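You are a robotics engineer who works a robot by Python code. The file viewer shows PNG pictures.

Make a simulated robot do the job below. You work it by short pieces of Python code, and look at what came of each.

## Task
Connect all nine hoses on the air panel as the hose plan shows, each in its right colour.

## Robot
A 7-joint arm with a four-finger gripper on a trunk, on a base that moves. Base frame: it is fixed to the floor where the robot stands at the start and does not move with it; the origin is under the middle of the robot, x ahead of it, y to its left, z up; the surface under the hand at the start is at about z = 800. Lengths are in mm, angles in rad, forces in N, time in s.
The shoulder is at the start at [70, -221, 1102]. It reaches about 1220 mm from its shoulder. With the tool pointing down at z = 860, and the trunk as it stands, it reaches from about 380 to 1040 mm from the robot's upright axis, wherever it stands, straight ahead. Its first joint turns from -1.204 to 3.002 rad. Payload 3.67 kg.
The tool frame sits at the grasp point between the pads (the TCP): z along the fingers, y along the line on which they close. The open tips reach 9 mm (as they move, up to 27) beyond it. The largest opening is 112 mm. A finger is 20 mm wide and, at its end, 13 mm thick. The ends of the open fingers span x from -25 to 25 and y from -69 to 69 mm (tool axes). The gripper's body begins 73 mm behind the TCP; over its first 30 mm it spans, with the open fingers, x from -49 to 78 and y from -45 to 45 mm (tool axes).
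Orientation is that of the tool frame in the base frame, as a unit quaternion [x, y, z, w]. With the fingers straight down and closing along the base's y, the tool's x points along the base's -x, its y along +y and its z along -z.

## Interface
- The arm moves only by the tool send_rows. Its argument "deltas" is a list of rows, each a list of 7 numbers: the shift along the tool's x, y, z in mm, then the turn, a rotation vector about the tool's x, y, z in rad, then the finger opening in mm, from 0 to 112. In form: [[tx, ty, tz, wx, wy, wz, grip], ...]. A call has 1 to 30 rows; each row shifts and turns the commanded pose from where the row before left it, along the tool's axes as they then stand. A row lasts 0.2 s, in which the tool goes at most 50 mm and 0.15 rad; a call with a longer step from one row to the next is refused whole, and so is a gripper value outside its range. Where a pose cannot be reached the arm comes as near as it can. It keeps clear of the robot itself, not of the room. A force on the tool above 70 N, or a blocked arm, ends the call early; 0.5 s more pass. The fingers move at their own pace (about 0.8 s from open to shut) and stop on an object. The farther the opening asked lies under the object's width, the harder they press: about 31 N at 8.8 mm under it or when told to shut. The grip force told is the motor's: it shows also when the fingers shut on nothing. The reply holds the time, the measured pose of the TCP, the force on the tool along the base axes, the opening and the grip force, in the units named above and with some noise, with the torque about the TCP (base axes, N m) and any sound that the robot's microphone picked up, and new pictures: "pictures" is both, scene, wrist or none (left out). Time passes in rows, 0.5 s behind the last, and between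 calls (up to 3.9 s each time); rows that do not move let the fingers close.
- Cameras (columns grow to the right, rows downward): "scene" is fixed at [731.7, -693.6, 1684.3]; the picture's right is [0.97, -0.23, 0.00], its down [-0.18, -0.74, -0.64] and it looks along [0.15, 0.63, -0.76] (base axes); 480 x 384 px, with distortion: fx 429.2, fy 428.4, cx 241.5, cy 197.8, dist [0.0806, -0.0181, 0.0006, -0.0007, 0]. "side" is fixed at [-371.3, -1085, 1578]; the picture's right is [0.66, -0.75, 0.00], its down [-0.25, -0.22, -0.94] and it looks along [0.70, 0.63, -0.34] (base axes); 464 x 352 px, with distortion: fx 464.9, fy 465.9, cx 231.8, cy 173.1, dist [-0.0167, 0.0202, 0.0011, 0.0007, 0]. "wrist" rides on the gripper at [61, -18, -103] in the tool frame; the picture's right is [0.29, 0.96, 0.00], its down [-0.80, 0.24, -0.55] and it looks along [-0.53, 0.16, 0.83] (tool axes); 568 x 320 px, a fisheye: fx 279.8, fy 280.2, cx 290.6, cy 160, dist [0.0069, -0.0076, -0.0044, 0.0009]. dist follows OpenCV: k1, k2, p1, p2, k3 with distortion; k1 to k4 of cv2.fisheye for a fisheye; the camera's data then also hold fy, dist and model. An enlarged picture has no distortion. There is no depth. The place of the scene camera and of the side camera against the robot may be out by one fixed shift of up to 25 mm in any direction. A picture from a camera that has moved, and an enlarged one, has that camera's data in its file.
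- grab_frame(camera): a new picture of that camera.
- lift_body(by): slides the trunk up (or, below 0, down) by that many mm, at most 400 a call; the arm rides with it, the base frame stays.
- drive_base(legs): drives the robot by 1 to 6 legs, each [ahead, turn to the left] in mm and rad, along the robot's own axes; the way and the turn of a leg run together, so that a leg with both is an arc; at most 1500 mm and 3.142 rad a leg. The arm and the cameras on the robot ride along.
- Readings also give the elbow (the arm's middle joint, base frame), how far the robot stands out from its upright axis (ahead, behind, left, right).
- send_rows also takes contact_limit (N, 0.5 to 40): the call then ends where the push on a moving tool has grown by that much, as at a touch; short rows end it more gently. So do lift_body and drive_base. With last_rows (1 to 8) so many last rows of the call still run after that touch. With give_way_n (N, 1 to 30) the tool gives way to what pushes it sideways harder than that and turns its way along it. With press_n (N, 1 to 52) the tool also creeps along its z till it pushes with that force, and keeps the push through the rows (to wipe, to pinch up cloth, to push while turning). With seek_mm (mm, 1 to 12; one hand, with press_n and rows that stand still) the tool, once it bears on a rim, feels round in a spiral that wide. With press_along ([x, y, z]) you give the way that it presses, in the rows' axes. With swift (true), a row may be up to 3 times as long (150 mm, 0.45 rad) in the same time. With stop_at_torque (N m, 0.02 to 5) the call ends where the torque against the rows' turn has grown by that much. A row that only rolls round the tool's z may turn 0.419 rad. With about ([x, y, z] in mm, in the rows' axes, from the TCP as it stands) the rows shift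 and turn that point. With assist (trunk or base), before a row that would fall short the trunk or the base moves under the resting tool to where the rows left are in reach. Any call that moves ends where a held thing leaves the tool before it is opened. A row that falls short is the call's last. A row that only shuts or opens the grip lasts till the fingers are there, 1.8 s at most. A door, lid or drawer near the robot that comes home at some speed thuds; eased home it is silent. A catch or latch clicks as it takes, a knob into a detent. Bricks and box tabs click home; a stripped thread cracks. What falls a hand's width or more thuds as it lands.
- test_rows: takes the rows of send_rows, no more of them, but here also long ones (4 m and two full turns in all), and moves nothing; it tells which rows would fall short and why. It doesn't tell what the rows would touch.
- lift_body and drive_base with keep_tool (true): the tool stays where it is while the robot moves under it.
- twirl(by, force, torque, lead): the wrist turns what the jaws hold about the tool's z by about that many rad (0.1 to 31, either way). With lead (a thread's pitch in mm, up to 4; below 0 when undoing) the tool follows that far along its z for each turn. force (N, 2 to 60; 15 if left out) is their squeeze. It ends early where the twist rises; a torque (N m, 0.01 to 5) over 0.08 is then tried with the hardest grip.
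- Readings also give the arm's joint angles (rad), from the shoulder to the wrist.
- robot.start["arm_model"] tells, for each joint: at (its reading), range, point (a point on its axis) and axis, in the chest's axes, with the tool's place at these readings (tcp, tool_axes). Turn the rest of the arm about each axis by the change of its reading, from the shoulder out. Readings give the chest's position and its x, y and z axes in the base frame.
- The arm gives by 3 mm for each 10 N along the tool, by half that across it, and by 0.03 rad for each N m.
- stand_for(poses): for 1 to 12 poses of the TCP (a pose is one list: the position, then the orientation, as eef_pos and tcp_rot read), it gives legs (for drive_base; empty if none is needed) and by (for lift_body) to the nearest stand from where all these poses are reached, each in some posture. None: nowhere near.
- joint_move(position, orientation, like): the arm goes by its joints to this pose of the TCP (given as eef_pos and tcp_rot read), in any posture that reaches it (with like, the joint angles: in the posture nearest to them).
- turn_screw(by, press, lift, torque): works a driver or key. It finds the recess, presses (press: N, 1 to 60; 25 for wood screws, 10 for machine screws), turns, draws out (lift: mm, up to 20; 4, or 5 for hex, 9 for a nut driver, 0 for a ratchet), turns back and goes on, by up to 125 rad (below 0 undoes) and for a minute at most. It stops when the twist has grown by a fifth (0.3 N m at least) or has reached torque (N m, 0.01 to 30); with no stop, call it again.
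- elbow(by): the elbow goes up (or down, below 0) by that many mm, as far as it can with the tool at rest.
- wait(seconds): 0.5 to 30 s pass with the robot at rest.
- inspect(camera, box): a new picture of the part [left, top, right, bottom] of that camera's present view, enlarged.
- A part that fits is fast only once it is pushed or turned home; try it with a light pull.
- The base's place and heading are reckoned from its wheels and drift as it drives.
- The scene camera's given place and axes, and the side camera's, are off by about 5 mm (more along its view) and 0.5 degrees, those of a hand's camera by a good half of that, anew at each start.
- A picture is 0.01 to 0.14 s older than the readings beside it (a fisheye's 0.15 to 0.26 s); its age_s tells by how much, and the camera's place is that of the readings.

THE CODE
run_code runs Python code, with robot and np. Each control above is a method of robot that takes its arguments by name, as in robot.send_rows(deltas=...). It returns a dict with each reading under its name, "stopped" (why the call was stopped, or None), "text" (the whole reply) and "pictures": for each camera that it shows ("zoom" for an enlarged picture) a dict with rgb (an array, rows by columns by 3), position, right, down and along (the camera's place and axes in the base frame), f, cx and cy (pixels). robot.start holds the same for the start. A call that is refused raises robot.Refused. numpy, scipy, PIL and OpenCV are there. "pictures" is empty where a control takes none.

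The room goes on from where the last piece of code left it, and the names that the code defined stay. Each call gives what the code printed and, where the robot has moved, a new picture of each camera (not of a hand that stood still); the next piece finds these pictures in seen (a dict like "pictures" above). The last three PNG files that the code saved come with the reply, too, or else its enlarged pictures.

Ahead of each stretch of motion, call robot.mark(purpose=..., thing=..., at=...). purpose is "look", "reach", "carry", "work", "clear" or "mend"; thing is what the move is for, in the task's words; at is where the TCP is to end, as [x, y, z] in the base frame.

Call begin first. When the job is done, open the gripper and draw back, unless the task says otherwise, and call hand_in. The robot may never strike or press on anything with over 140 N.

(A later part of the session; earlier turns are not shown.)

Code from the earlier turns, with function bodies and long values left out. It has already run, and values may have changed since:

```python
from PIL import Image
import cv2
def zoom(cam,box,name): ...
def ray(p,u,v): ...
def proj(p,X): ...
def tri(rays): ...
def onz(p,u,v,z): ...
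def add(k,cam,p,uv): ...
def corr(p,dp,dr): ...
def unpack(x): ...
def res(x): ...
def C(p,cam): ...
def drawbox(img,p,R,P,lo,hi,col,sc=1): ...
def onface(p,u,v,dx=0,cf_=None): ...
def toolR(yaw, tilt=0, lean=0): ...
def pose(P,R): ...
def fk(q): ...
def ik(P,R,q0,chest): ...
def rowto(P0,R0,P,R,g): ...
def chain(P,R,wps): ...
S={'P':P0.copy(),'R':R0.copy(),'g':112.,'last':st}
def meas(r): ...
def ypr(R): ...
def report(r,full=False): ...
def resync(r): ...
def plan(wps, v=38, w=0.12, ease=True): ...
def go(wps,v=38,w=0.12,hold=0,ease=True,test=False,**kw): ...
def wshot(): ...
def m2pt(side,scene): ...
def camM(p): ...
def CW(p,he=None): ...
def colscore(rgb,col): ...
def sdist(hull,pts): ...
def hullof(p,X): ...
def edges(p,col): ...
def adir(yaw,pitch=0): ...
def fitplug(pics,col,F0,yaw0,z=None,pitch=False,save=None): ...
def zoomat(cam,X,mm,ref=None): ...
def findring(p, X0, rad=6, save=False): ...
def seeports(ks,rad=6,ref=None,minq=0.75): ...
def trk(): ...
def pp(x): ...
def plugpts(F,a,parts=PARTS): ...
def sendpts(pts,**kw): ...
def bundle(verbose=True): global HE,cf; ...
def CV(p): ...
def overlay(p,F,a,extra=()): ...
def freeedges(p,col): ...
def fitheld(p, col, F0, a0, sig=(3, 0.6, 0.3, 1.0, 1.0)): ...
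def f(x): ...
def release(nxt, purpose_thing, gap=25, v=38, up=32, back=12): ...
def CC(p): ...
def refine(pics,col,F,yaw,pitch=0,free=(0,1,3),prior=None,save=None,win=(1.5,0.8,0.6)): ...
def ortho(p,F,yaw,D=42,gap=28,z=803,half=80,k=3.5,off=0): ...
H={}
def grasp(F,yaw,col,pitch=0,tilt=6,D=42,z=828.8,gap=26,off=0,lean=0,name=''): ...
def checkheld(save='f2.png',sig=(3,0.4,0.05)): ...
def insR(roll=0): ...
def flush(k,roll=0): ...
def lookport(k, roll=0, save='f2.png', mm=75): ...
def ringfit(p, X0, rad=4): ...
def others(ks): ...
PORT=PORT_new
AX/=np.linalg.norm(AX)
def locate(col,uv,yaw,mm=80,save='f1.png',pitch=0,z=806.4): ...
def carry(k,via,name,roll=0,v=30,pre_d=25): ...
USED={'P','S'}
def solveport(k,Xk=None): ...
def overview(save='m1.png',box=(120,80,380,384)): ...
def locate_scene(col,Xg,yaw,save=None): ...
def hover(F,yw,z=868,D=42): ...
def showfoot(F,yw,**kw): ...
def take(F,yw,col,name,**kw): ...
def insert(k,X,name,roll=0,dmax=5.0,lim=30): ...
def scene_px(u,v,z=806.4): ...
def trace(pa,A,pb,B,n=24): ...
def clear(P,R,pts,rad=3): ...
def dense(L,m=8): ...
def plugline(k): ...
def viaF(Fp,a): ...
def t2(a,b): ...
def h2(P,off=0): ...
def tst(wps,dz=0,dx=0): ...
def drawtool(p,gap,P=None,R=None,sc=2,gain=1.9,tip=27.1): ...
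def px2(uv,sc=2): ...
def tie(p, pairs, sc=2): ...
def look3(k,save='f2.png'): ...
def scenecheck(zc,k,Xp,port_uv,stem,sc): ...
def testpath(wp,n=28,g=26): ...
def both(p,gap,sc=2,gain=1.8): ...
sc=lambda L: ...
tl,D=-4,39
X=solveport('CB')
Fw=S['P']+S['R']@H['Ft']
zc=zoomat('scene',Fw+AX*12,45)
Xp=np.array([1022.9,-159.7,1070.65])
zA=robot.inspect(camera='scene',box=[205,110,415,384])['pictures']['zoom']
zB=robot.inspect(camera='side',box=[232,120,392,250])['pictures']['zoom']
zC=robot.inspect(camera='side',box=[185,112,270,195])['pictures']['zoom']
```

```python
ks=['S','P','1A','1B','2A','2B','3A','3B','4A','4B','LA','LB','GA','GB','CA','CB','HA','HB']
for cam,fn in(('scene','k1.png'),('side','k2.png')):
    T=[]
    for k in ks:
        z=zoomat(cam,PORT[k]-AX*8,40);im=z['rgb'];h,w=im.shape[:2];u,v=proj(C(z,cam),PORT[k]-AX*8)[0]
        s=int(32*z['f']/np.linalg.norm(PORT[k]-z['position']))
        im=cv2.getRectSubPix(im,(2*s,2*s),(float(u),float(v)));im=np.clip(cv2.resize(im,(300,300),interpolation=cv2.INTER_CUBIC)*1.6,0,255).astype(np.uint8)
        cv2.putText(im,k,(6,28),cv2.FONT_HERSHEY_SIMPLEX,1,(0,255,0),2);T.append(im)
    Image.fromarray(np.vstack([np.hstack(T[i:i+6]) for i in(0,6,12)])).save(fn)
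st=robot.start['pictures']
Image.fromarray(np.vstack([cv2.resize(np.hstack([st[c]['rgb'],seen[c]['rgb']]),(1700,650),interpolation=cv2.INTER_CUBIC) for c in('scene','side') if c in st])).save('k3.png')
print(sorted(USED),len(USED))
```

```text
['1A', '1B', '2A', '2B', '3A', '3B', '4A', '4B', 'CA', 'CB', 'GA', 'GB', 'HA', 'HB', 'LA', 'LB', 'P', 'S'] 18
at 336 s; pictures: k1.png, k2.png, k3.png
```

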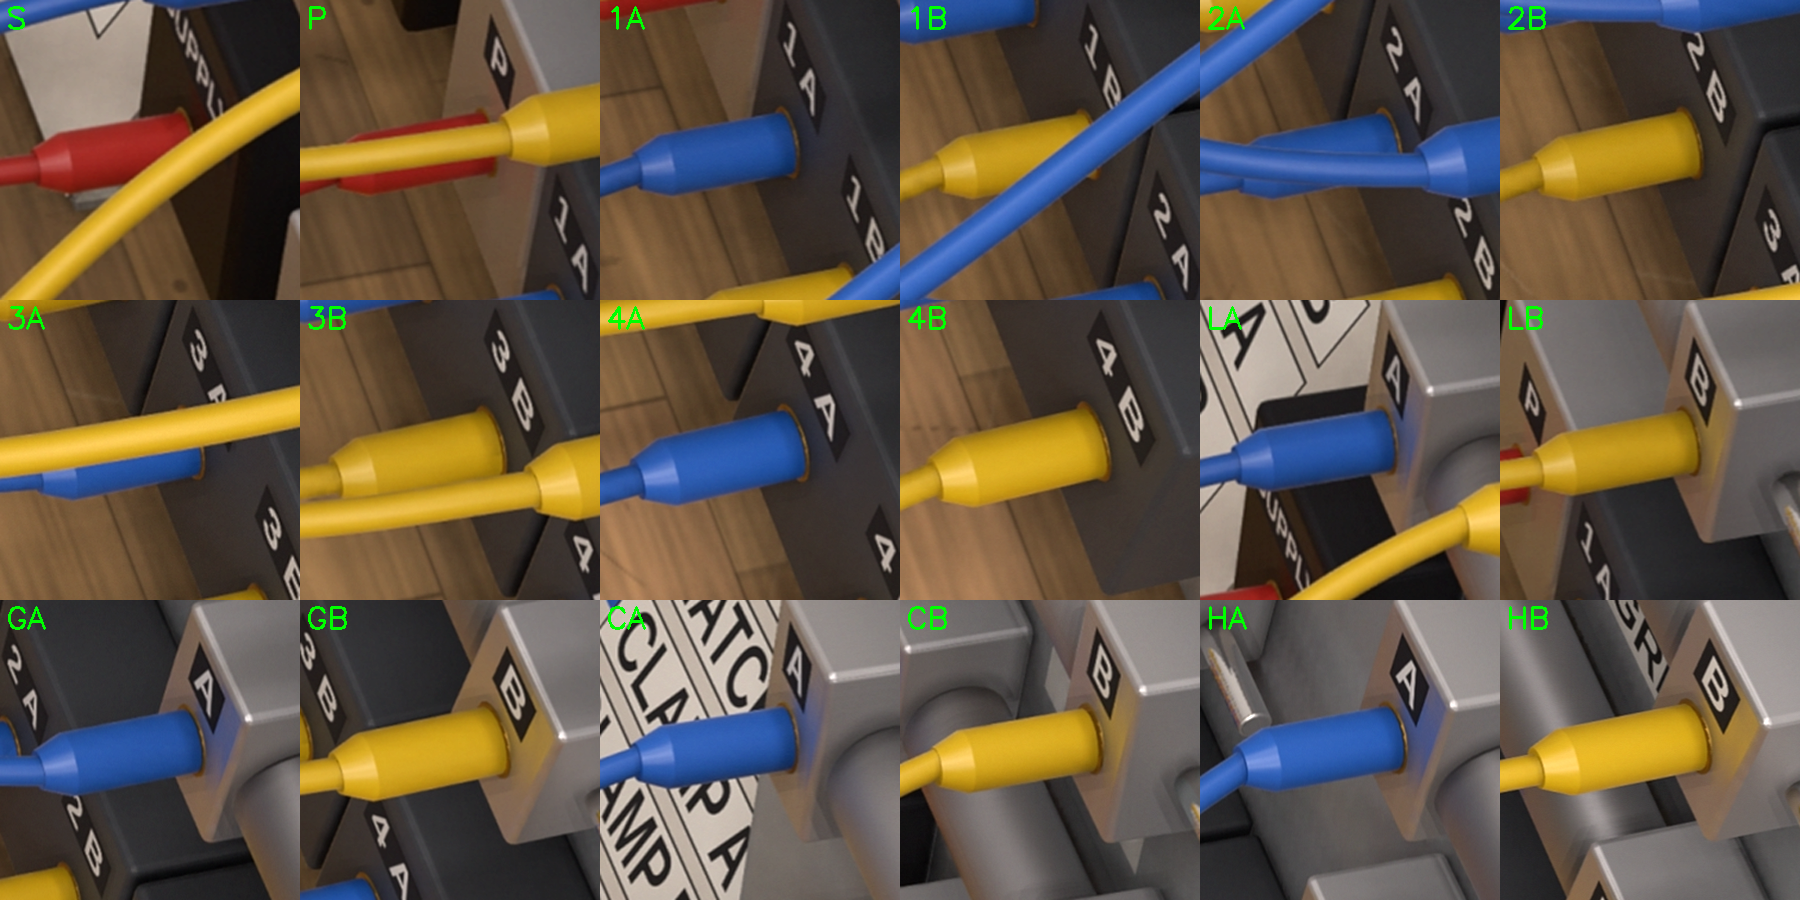

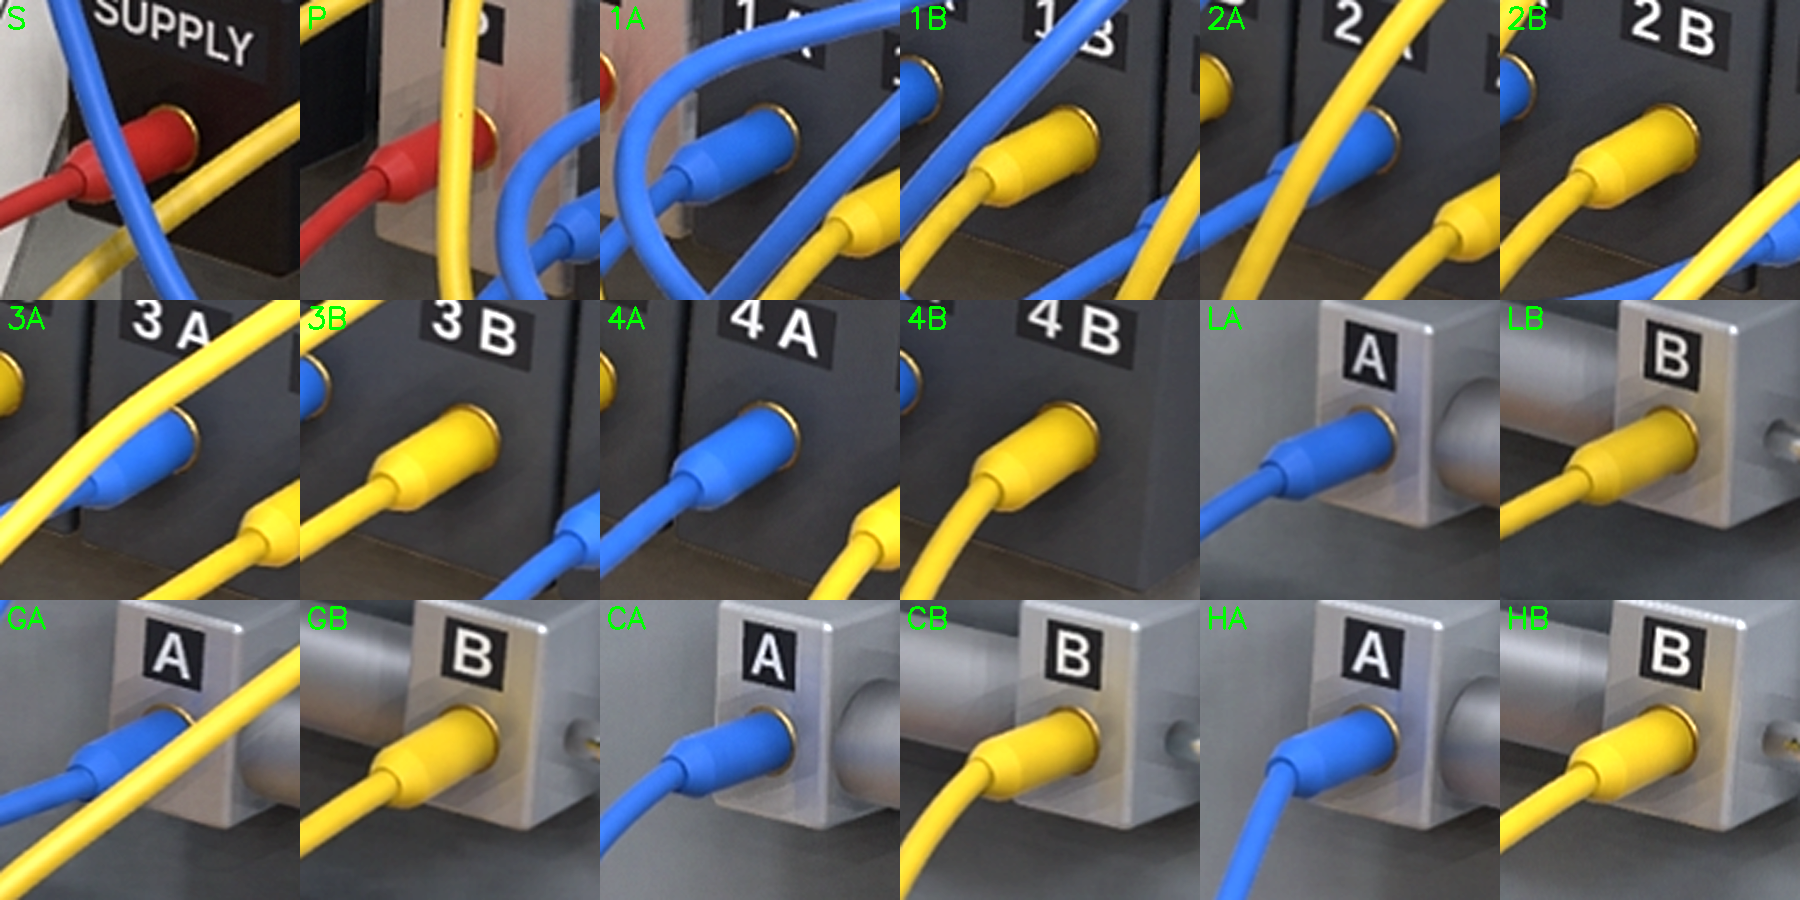

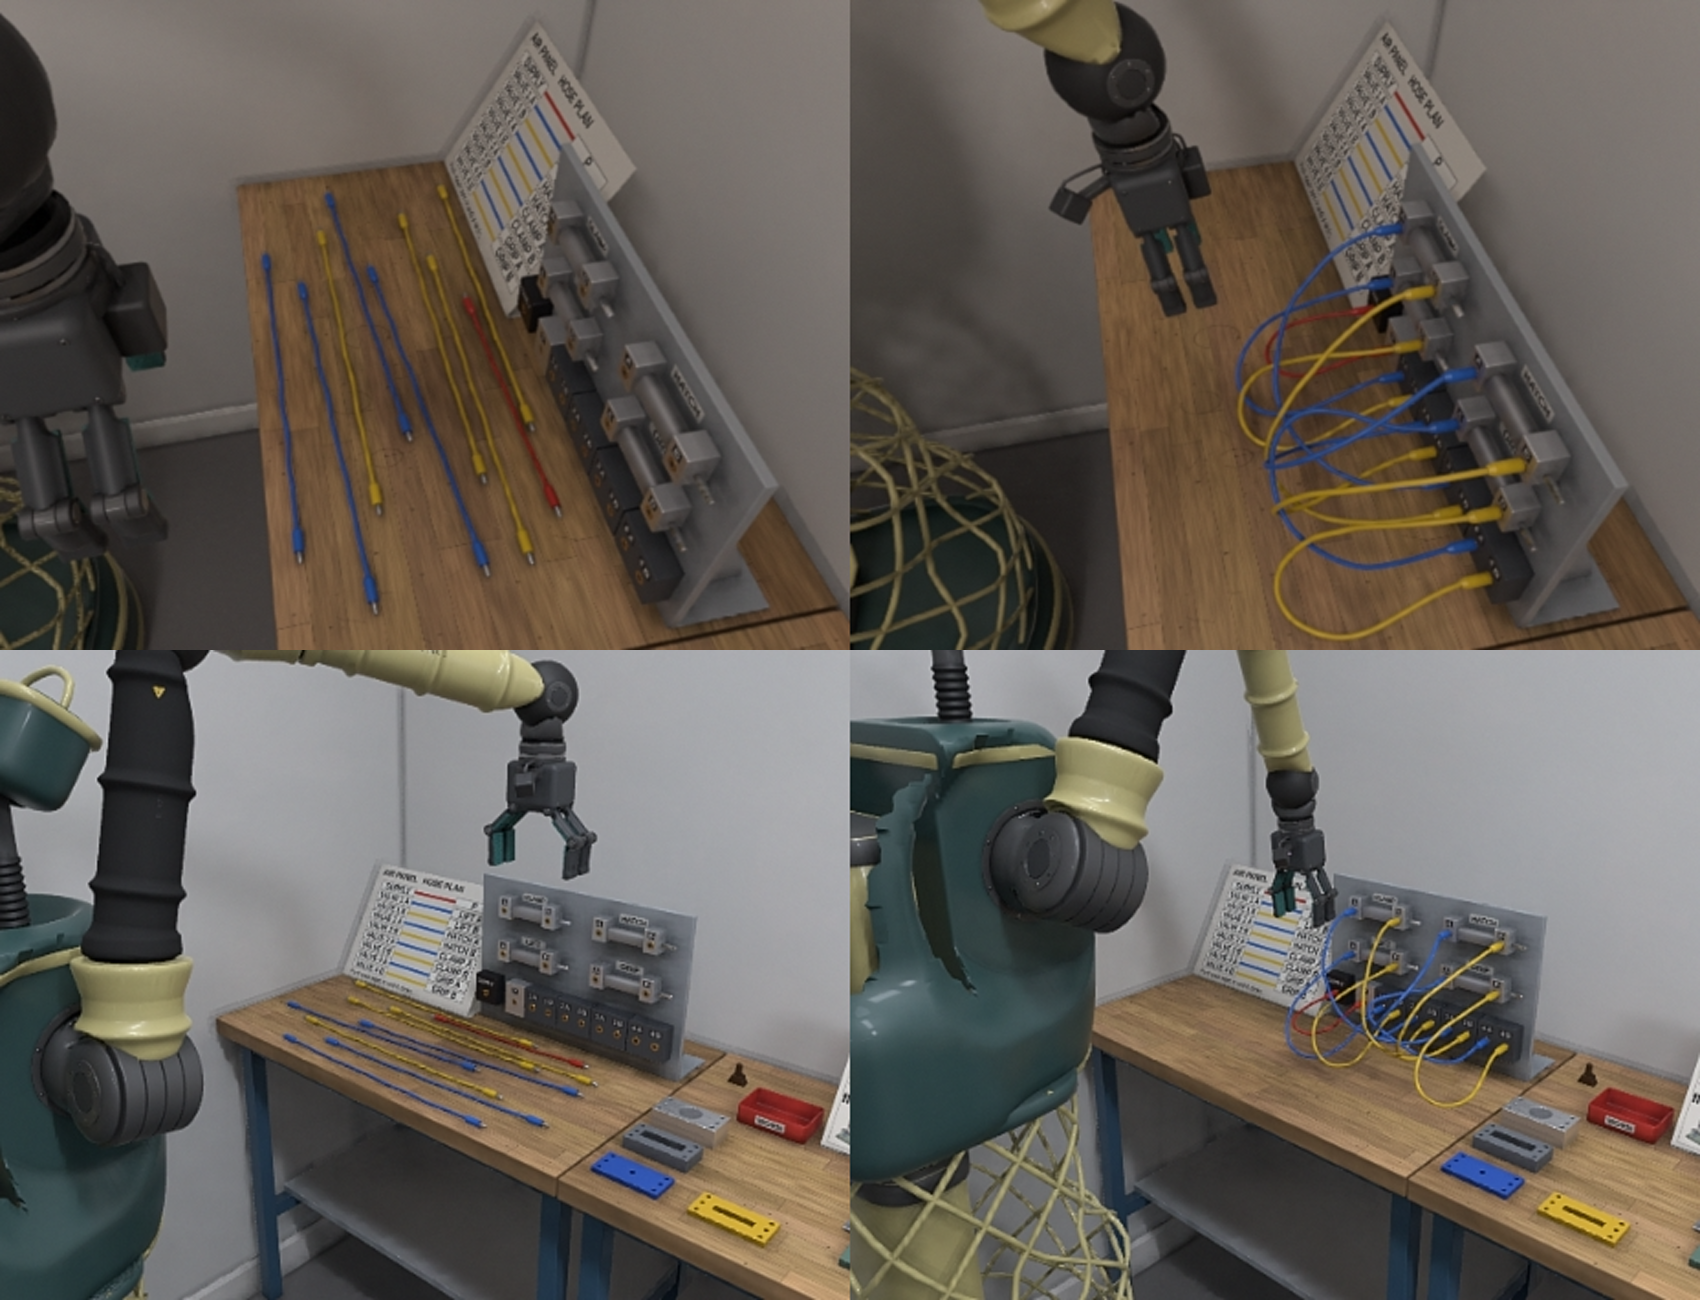

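Request:
hand_in()

```text
Handed in.
```

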